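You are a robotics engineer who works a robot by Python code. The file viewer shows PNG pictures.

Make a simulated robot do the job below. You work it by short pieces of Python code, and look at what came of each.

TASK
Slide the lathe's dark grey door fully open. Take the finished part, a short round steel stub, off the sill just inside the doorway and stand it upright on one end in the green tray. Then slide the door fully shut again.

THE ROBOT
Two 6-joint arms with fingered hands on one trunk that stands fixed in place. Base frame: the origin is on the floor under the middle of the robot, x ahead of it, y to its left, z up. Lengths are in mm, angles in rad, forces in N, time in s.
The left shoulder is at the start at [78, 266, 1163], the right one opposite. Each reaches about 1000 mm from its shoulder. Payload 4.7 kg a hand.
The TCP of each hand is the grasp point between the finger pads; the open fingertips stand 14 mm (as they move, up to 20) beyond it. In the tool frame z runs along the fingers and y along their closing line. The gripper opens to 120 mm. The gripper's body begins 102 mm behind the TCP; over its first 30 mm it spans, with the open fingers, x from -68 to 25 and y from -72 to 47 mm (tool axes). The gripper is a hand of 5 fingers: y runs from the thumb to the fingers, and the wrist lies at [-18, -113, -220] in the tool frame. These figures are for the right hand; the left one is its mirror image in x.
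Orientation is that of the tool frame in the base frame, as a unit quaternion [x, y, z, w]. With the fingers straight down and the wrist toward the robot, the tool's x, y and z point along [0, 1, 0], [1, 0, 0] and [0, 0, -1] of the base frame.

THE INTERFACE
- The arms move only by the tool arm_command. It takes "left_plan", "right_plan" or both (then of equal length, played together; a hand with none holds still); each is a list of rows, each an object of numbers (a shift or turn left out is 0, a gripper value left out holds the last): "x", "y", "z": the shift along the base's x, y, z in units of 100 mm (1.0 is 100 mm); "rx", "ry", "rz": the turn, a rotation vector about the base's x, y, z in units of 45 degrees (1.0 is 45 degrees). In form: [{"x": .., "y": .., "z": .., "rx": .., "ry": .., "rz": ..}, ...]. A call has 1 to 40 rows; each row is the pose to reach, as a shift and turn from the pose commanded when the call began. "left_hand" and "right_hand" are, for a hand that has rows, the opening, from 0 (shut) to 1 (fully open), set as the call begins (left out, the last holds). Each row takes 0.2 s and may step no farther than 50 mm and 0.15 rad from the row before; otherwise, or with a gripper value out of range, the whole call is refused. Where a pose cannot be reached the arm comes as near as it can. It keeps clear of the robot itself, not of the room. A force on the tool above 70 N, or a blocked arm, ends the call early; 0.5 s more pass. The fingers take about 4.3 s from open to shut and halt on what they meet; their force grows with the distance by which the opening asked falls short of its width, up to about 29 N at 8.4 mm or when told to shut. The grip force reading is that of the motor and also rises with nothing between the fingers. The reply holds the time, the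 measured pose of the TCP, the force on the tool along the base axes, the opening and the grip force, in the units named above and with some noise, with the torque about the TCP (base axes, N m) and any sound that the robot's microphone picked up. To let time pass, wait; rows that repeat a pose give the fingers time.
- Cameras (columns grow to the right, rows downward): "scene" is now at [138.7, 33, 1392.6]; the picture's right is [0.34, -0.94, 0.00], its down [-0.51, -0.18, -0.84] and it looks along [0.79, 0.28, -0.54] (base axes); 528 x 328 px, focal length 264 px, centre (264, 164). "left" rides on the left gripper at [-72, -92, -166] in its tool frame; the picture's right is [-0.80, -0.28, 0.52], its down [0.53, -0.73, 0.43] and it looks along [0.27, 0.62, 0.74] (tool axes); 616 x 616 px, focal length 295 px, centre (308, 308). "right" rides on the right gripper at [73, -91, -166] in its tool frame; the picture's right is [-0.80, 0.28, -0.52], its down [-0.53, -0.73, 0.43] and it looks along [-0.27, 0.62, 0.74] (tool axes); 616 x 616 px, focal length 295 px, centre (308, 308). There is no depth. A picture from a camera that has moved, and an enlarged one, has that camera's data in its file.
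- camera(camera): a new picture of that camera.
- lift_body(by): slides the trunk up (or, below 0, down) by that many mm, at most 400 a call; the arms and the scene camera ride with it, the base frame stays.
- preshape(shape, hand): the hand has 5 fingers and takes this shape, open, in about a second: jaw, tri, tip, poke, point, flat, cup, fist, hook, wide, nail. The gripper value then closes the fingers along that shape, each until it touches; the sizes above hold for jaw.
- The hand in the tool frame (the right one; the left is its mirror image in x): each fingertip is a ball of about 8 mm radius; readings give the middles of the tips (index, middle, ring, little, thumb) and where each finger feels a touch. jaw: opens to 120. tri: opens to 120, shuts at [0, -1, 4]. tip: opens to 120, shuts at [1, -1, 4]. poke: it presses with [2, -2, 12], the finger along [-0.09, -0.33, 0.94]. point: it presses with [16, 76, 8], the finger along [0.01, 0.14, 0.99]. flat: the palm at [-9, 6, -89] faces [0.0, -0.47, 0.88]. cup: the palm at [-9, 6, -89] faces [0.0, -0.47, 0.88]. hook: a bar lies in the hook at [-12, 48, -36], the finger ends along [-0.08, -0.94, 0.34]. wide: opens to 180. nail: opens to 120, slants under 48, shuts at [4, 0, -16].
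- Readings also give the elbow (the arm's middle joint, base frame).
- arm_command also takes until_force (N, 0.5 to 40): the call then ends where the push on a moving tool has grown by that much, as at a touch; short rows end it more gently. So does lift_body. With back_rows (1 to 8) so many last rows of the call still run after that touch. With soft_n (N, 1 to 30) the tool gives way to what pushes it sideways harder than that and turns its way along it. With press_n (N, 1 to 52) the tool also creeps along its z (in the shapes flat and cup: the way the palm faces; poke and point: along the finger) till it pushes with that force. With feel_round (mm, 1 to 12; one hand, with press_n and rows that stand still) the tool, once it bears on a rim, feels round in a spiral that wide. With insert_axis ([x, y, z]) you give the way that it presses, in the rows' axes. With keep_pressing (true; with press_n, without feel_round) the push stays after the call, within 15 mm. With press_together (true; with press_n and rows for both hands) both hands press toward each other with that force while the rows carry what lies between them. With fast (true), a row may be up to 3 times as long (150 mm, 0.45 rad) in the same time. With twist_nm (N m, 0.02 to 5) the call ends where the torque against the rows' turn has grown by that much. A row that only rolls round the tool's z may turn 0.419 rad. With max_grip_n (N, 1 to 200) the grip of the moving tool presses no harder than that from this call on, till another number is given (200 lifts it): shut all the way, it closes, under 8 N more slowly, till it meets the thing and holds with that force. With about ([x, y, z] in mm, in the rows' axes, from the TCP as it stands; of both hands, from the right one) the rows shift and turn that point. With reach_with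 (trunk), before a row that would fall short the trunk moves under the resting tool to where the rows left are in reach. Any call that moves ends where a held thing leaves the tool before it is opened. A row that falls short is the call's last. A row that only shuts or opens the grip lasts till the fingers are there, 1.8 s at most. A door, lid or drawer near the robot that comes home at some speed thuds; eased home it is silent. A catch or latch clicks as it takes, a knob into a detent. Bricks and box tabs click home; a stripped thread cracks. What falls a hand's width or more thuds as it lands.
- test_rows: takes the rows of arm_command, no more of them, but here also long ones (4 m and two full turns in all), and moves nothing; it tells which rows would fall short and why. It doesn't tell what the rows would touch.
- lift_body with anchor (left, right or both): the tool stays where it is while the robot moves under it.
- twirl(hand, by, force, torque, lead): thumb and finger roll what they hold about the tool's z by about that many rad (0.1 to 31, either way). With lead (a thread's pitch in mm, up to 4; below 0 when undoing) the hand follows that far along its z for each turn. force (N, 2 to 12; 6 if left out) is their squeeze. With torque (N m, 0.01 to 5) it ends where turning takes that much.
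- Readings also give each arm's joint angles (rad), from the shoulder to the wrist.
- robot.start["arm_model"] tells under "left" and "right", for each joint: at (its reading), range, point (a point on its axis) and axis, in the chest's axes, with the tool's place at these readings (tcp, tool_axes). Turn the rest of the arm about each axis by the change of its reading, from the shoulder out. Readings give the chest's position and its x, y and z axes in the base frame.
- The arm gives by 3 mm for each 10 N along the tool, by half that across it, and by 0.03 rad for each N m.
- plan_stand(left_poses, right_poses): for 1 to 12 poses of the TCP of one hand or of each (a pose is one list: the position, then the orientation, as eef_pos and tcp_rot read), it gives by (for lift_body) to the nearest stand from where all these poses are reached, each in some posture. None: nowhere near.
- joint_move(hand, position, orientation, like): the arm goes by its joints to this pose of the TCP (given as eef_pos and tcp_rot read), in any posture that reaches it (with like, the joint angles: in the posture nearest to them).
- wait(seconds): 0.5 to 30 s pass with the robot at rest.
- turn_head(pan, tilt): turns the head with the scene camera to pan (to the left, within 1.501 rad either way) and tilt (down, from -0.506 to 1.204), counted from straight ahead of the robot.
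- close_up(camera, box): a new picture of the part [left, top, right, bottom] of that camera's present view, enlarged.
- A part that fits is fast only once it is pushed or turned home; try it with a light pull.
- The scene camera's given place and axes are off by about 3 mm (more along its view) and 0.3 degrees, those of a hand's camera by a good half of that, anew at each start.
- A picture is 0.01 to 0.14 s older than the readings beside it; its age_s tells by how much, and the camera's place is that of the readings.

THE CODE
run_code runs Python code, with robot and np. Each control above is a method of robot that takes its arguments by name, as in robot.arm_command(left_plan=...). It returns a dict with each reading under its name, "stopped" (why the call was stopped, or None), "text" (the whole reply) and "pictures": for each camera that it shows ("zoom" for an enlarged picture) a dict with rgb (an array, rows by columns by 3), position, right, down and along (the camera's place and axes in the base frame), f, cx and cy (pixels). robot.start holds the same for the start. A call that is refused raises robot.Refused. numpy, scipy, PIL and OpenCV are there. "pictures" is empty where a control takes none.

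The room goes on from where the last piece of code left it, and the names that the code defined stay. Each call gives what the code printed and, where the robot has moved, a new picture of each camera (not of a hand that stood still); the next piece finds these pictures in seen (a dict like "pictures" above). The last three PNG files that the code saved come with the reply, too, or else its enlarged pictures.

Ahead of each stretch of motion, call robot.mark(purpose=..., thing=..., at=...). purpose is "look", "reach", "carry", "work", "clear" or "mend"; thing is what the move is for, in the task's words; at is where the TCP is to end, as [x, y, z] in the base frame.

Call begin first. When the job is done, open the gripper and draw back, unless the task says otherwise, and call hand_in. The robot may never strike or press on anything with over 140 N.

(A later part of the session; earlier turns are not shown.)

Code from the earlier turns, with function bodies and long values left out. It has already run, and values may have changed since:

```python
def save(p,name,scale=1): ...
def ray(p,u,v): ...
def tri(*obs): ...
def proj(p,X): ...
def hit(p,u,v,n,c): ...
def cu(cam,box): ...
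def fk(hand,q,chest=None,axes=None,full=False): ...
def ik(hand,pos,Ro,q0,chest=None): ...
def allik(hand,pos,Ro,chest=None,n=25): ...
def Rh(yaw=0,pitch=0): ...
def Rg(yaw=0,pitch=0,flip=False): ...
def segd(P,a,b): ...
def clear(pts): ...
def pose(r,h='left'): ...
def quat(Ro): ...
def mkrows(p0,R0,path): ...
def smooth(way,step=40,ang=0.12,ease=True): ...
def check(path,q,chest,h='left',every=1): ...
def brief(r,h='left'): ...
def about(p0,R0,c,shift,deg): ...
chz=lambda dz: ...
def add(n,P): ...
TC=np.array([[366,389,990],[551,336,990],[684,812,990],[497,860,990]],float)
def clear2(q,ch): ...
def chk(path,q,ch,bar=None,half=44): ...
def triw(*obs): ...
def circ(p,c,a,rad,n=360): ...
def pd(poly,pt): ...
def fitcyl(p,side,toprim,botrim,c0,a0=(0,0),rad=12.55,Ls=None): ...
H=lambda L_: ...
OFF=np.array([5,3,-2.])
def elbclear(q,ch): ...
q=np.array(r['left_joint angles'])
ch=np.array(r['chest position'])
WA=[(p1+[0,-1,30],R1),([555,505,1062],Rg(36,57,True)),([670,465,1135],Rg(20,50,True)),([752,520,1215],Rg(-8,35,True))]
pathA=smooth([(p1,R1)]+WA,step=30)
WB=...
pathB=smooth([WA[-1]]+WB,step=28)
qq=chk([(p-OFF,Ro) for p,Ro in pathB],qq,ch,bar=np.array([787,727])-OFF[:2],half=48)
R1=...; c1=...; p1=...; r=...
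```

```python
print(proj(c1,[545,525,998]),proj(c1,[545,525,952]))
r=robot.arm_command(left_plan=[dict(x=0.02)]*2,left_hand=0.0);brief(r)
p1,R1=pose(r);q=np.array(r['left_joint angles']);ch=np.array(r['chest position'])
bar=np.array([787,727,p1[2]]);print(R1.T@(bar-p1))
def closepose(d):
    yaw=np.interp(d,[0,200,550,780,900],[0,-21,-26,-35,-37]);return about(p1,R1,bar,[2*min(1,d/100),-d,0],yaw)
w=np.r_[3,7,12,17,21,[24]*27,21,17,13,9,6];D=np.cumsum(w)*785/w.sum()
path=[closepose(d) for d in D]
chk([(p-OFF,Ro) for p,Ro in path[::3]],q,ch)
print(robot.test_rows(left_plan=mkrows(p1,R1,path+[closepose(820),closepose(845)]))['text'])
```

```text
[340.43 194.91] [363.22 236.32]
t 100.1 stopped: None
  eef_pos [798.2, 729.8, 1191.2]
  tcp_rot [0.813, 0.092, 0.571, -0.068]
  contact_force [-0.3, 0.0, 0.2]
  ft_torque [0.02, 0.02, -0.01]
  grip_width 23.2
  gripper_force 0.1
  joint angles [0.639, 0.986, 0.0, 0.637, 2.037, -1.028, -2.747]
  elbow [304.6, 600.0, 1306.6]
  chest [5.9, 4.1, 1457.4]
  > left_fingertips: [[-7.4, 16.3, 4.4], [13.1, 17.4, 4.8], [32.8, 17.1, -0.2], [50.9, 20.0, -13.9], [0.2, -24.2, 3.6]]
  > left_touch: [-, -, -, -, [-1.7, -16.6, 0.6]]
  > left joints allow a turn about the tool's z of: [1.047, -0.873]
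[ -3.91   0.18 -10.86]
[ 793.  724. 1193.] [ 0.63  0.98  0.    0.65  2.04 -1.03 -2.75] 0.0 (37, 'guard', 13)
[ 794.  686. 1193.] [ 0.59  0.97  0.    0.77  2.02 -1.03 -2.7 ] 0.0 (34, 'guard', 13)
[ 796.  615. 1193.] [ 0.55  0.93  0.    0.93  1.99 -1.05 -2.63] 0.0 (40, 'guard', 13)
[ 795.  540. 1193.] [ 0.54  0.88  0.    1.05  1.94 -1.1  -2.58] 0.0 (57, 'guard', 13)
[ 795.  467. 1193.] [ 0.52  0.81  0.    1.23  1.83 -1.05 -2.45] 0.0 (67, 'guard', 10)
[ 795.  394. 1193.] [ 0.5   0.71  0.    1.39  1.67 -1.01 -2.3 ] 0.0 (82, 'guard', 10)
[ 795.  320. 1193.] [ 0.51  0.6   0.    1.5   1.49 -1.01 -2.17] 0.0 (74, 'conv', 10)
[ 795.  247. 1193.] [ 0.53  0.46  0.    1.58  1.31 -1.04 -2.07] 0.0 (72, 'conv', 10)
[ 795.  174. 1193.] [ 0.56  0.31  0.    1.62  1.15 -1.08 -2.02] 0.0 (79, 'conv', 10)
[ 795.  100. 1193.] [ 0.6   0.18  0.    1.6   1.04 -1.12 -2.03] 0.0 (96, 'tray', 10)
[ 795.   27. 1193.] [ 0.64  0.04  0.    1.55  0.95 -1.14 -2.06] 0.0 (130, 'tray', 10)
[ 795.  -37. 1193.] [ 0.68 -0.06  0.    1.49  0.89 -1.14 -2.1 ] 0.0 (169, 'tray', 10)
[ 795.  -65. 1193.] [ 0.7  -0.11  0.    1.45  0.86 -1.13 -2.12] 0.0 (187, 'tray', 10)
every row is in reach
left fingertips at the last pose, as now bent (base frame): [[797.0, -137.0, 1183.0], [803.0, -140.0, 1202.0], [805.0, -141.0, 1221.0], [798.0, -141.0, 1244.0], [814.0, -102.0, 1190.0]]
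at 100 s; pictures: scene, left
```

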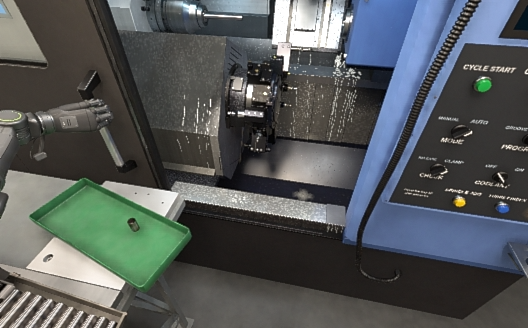

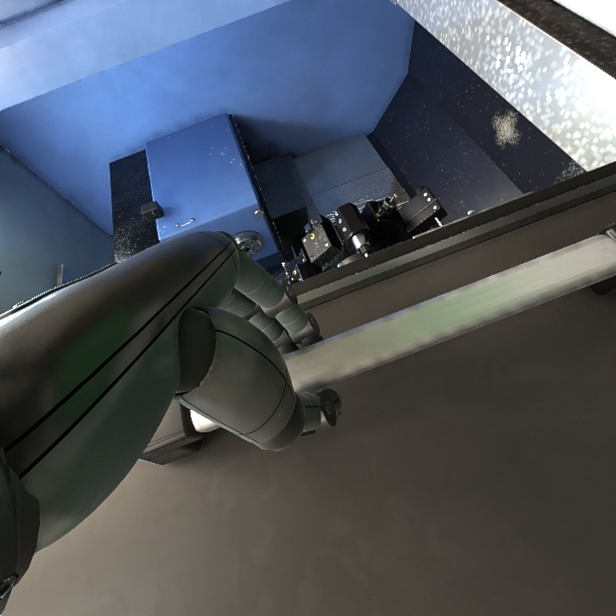

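```python
r=robot.wait(seconds=0.6);brief(r)
if r['left_gripper_force']>15:
    robot.mark(purpose='work',thing="lathe's dark grey door",at=[802,-95,1190])
    def closepose(d):
        yaw=np.interp(d,[0,60,200,550,780,900],[0,-9,-21,-26,-35,-37]);return about(p1,R1,bar,[5*min(1,d/30),-d,0],yaw)
    w=np.r_[2,5,9,13,17,20,[23]*28,20,17,14,11,8,5];D=np.cumsum(w)*780/w.sum()
    r=robot.arm_command(left_plan=mkrows(p1,R1,[closepose(d) for d in D]));brief(r)
```

```text
t 100.8 stopped: None
  eef_pos [799.5, 726.9, 1191.2]
  tcp_rot [0.813, 0.092, 0.571, -0.068]
  contact_force [1.2, -1.1, 0.0]
  ft_torque [0.08, 0.01, 0.07]
  grip_width 11.7
  gripper_force 24.8
  joint angles [0.639, 0.986, 0.0, 0.639, 2.035, -1.028, -2.747]
  elbow [307.4, 595.5, 1309.2]
  chest [6.5, 3.7, 1457.4]
  > left_mean force: [0.29, -0.53, 0.01]
  > left_fingertips: [[-7.2, 11.1, 5.3], [13.0, 7.3, 3.7], [32.8, 5.4, 1.3], [50.8, 9.6, -14.2], [0.1, -22.9, 4.5]]
  > left_touch: [[-9.1, 9.0, -4.2], -, -, [53.0, 9.2, -25.7], [-1.2, -16.8, -0.1]]
t 109.4 stopped: None
  eef_pos [807.1, -52.8, 1190.3]
  tcp_rot [0.803, -0.155, 0.566, 0.102]
  contact_force [10.6, 10.9, 0.9]
  ft_torque [-0.01, -0.18, 0.0]
  grip_width 10.3
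  gripper_force 29.0
  joint angles [0.707, -0.082, 0.0, 1.445, 0.873, -1.126, -2.122]
  elbow [365.9, 196.9, 1147.3]
  chest [9.1, 3.3, 1457.8]
  > left_fingertips: [[-8.8, 6.2, 2.6], [11.7, -0.5, -0.1], [32.5, 4.1, 1.1], [50.2, 6.2, -14.9], [-2.1, -11.6, 0.1]]
  > left_touch: [[-9.1, 7.6, -8.4], -, -, [61.0, 17.3, -56.4], [-2.1, -17.8, -21.6]]
  > left joints allow a turn about the tool's z of: [1.222, -0.873]
at 109 s; pictures: scene, left
```

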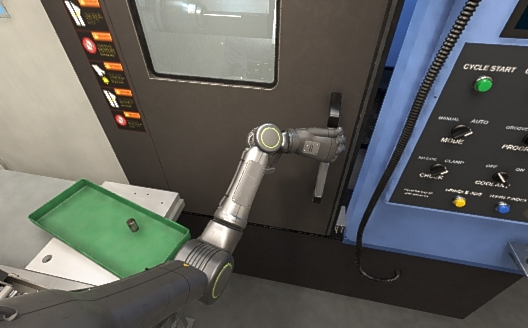

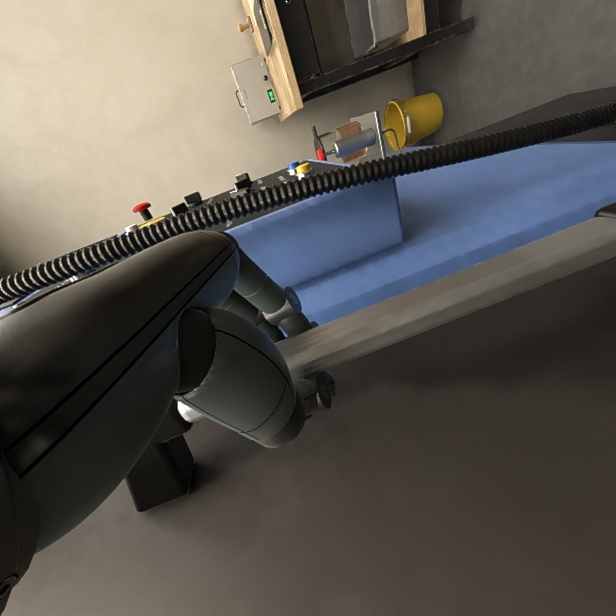

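```python
p2,R2=pose(r);bar2=np.array([787,-42,p2[2]])
path=[about(p2,R2,bar2,[0,-d,0],-2*d/68) for d in np.arange(4,69,4)]
rows=mkrows(p2,R2,path)
t=robot.test_rows(left_plan=rows)['text'];print(t)
robot.mark(purpose='work',thing="lathe's dark grey door",at=[806,-102,1190])
if t.startswith('every row'):
    r=robot.arm_command(left_plan=rows,until_force=14);brief(r)
    d1=cu('scene',[300,200,388,255]);d2=cu('scene',[310,80,398,135])
    print(proj(d2,[851,-76.7,1334.2]),proj(d2,[852.5,-101.7,1333.8]),proj(d1,[848.5,-161.3,652.4]),proj(d1,[848.2,-197.3,624.3]))
```

```text
every row is in reach
left fingertips at the last pose, as now bent (base frame): [[801.0, -131.0, 1183.0], [807.0, -128.0, 1203.0], [813.0, -134.0, 1221.0], [804.0, -133.0, 1243.0], [808.0, -115.0, 1189.0]]
t 113.1 stopped: stopped in row 16 (left hand): the force on the tool changed by as much as was asked; the commanded pose now lies on the row's line, as far along as the tool got
  eef_pos [809.1, -97.4, 1190.7]
  tcp_rot [0.8, -0.164, 0.567, 0.106]
  contact_force [2.9, 14.5, 2.0]
  ft_torque [0.01, -0.14, -0.04]
  grip_width 10.3
  gripper_force 28.8
  joint angles [0.742, -0.148, 0.0, 1.37, 0.831, -1.087, -2.154]
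  elbow [368.8, 165.5, 1157.3]
  chest [6.8, 2.7, 1457.0]
  > left_fingertips: [[-7.9, 4.3, 2.7], [11.7, -0.5, -0.1], [32.5, 4.1, 1.1], [50.2, 6.2, -14.9], [-2.1, -11.6, 0.1]]
  > left_touch: [[-9.8, 6.5, -8.7], -, -, [61.4, 17.1, -57.3], [-2.1, -18.7, -22.5]]
  > left joints allow a turn about the tool's z of: [1.047, -0.524]
  > heard: thud
  > stopped in row 16 (left hand): the force on the tool changed by as much as was asked; the commanded pose now lies on the row's line, as far along as the tool got
[229.75  82.56] [284.76  86.88] [211.39 224.99] [253.44 254.56]
at 113 s; pictures: scene, right, left, 124_zoom.png, 125_zoom.png
```

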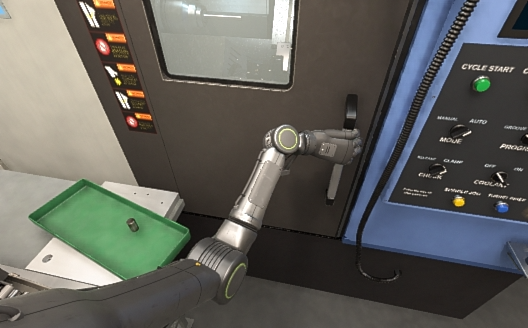

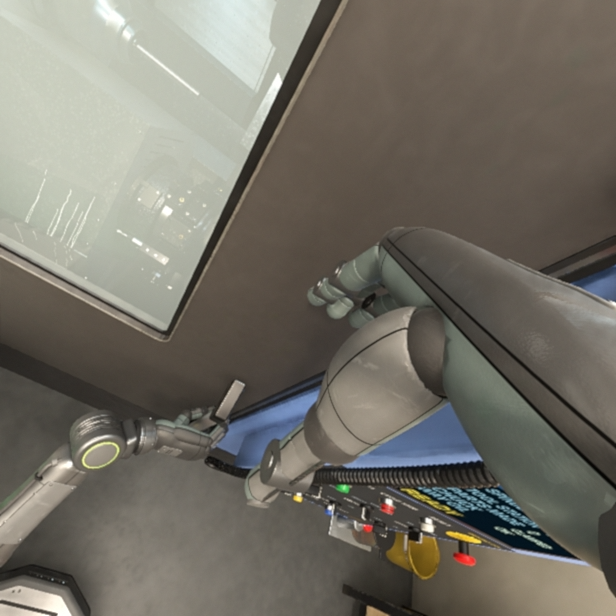

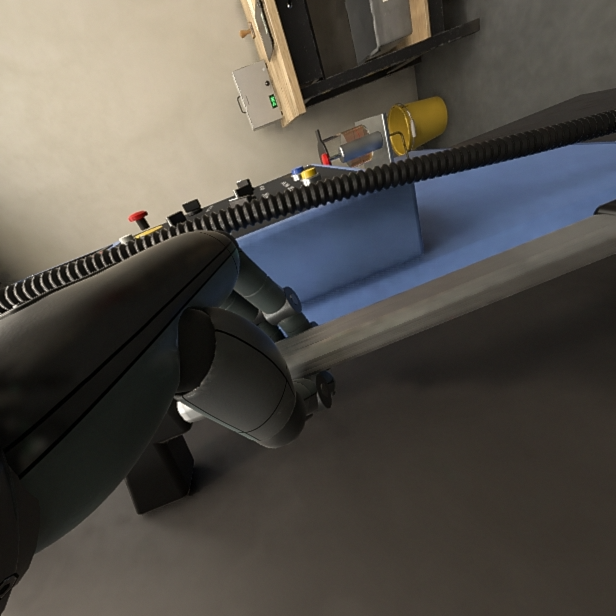

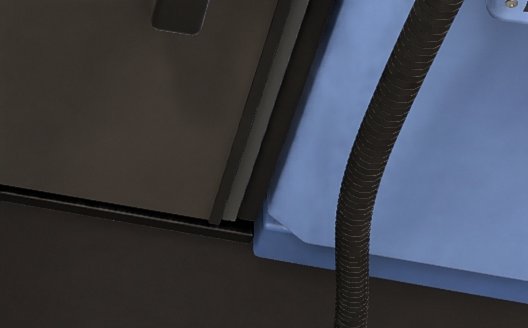

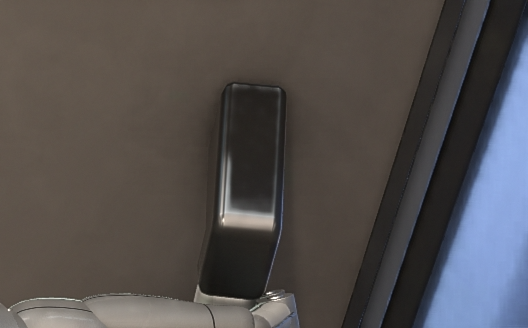

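```python
p2,R2=pose(r)
WE=[([775,-77,1197],Rg(-26,20,True)),([735,-45,1210],Rg(-29,21,True)),([680,20,1235],Rg(-28,22,True))]
path=smooth([(p2,R2)]+WE,step=25)
chk([(p-OFF,Ro) for p,Ro in path],np.array(r['left_joint angles']),ch,bar=np.array([787,-88])-OFF[:2],half=48)
t=robot.test_rows(left_plan=mkrows(p2,R2,path))['text'];print(t)
if t.startswith('every row'):
    robot.mark(purpose='clear',thing="handle of the lathe's dark grey door",at=[680,20,1235])
    r=robot.arm_command(left_plan=[{}],left_hand=0.65);brief(r)
    if r['left_grip_width']>60:
        p2,R2=pose(r)
        r=robot.arm_command(left_plan=mkrows(p2,R2,smooth([(p2,R2)]+WE,step=25)),left_hand=1.0);brief(r)
        d1=cu('scene',[300,200,388,255]);d2=cu('scene',[310,80,398,135]);c2=cu('scene',[20,165,200,295])
        print(proj(d2,[851,-76.7,1334.2]),proj(d2,[852.5,-101.7,1333.8]),[proj(c2,c).round() for c in TC],proj(c2,[545,525,998]))
```

```text
[ 795.  -96. 1194.] [ 0.73 -0.15  0.    1.4   0.84 -1.12 -2.15] 0.0 (206, 'tray', 10) fing 29.0 thumb 28.0
[ 780.  -86. 1197.] [ 0.7  -0.14  0.    1.46  0.86 -1.17 -2.14] 0.0 (197, 'tray', 10) fing 21.0 thumb 27.0
[ 762.  -74. 1201.] [ 0.67 -0.12  0.    1.53  0.89 -1.23 -2.12] 0.0 (187, 'tray', 10) fing 20.0 thumb 37.0
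[ 745.  -61. 1207.] [ 0.65 -0.1   0.    1.6   0.91 -1.29 -2.09] 0.0 (177, 'tray', 10) fing 32.0 thumb 50.0
[ 729.  -47. 1212.] [ 0.62 -0.08  0.    1.67  0.94 -1.34 -2.06] 0.0 (164, 'conv', 10) fing 48.0 thumb 65.0
[ 714.  -32. 1218.] [ 0.6  -0.06  0.    1.74  0.94 -1.37 -2.02] 0.0 (152, 'conv', 10) fing 63.0 thumb 84.0
[ 700.  -16. 1225.] [ 0.58 -0.04  0.    1.81  0.96 -1.4  -1.98] 0.0 (138, 'conv', 10) fing 78.0 thumb 104.0
[ 687.    1. 1231.] [ 0.56 -0.01  0.    1.87  0.98 -1.43 -1.93] 0.0 (124, 'conv', 10) fing 94.0 thumb 125.0
[ 679.   12. 1235.] [ 0.55  0.02  0.    1.91  1.   -1.44 -1.9 ] 0.0 (114, 'conv', 10) fing 105.0 thumb 139.0
[ 675.   17. 1237.] [ 0.54  0.03  0.    1.93  1.   -1.44 -1.89] 0.0 (109, 'conv', 10) fing 110.0 thumb 145.0
every row is in reach
left fingertips at the last pose, as now bent (base frame): [[676.0, 12.0, 1226.0], [683.0, 14.0, 1246.0], [688.0, 7.0, 1264.0], [680.0, 9.0, 1286.0], [684.0, 28.0, 1233.0]]
t 117.6 stopped: None
  eef_pos [810.6, -92.3, 1191.3]
  tcp_rot [0.802, -0.166, 0.564, 0.108]
  contact_force [-0.4, 0.1, 0.5]
  ft_torque [-0.04, 0.0, -0.01]
  grip_width 78.3
  gripper_force 0.1
  joint angles [0.747, -0.134, 0.0, 1.367, 0.848, -1.098, -2.15]
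  elbow [372.1, 170.4, 1161.9]
  chest [7.1, -0.4, 1456.3]
  > left_mean force: [-0.02, -0.41, 0.31]
  > left_fingertips: [[-6.8, 47.5, 5.1], [12.4, 47.6, 4.8], [33.2, 48.1, 0.0], [50.2, 50.0, -14.8], [0.0, -48.9, 3.6]]
  > left joints allow a turn about the tool's z of: [1.047, -0.698]
t 120.1 stopped: None
  eef_pos [676.9, 12.9, 1233.7]
  tcp_rot [0.802, -0.2, 0.546, 0.137]
  contact_force [0.1, -0.5, 0.0]
  ft_torque [0.0, -0.01, 0.0]
  grip_width 120.1
  gripper_force 0.1
  joint angles [0.539, 0.017, 0.0, 1.932, 0.997, -1.442, -1.901]
  elbow [317.6, 250.5, 1104.0]
  chest [6.6, 0.1, 1457.6]
  > left_fingertips: [[-8.1, 69.7, 4.2], [13.2, 67.7, 5.6], [32.9, 68.1, 0.9], [50.5, 67.7, -21.9], [0.0, -68.7, 2.6]]
  > left joints allow a turn about the tool's z of: [0.873, -1.047]
[229.21  82.53] [284.21  86.81] [array([339., 309.]), array([462., 166.]), array([194.,  34.]), array([ 56., 131.])] [315.43 140.19]
at 120 s; pictures: scene, left, 130_zoom.png, 131_zoom.png, 132_zoom.png
```

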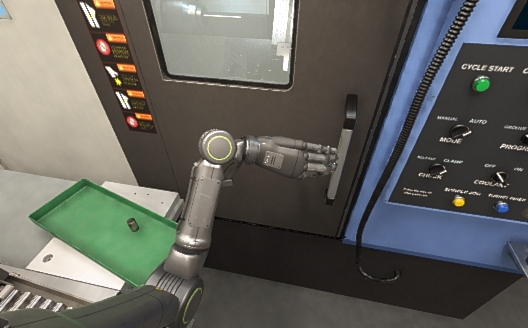

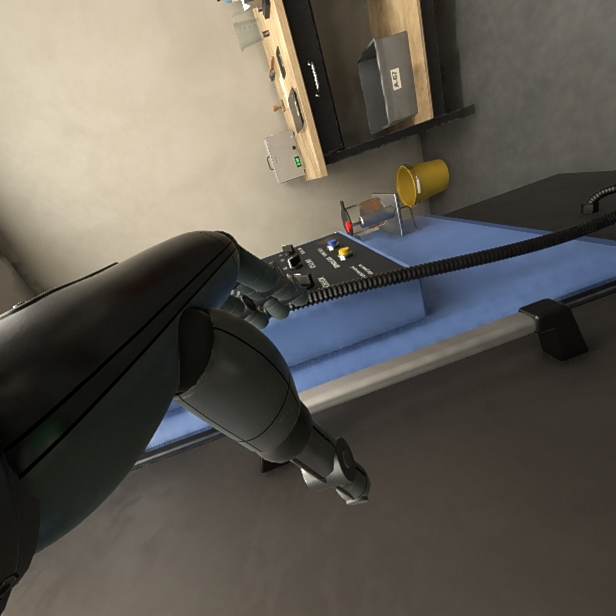

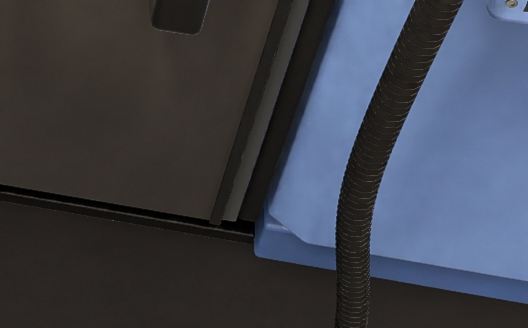

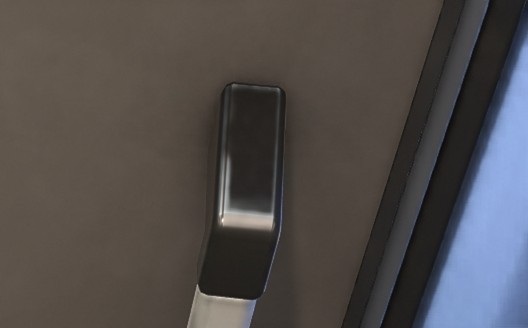

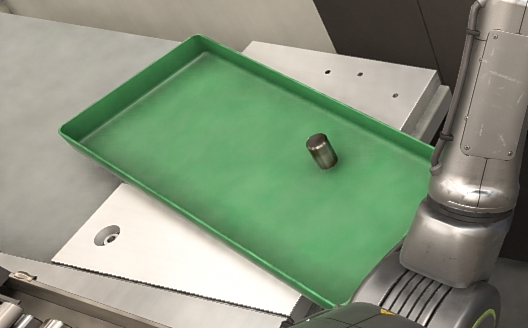

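Request:
hand_in()

```text
Handed in.
```

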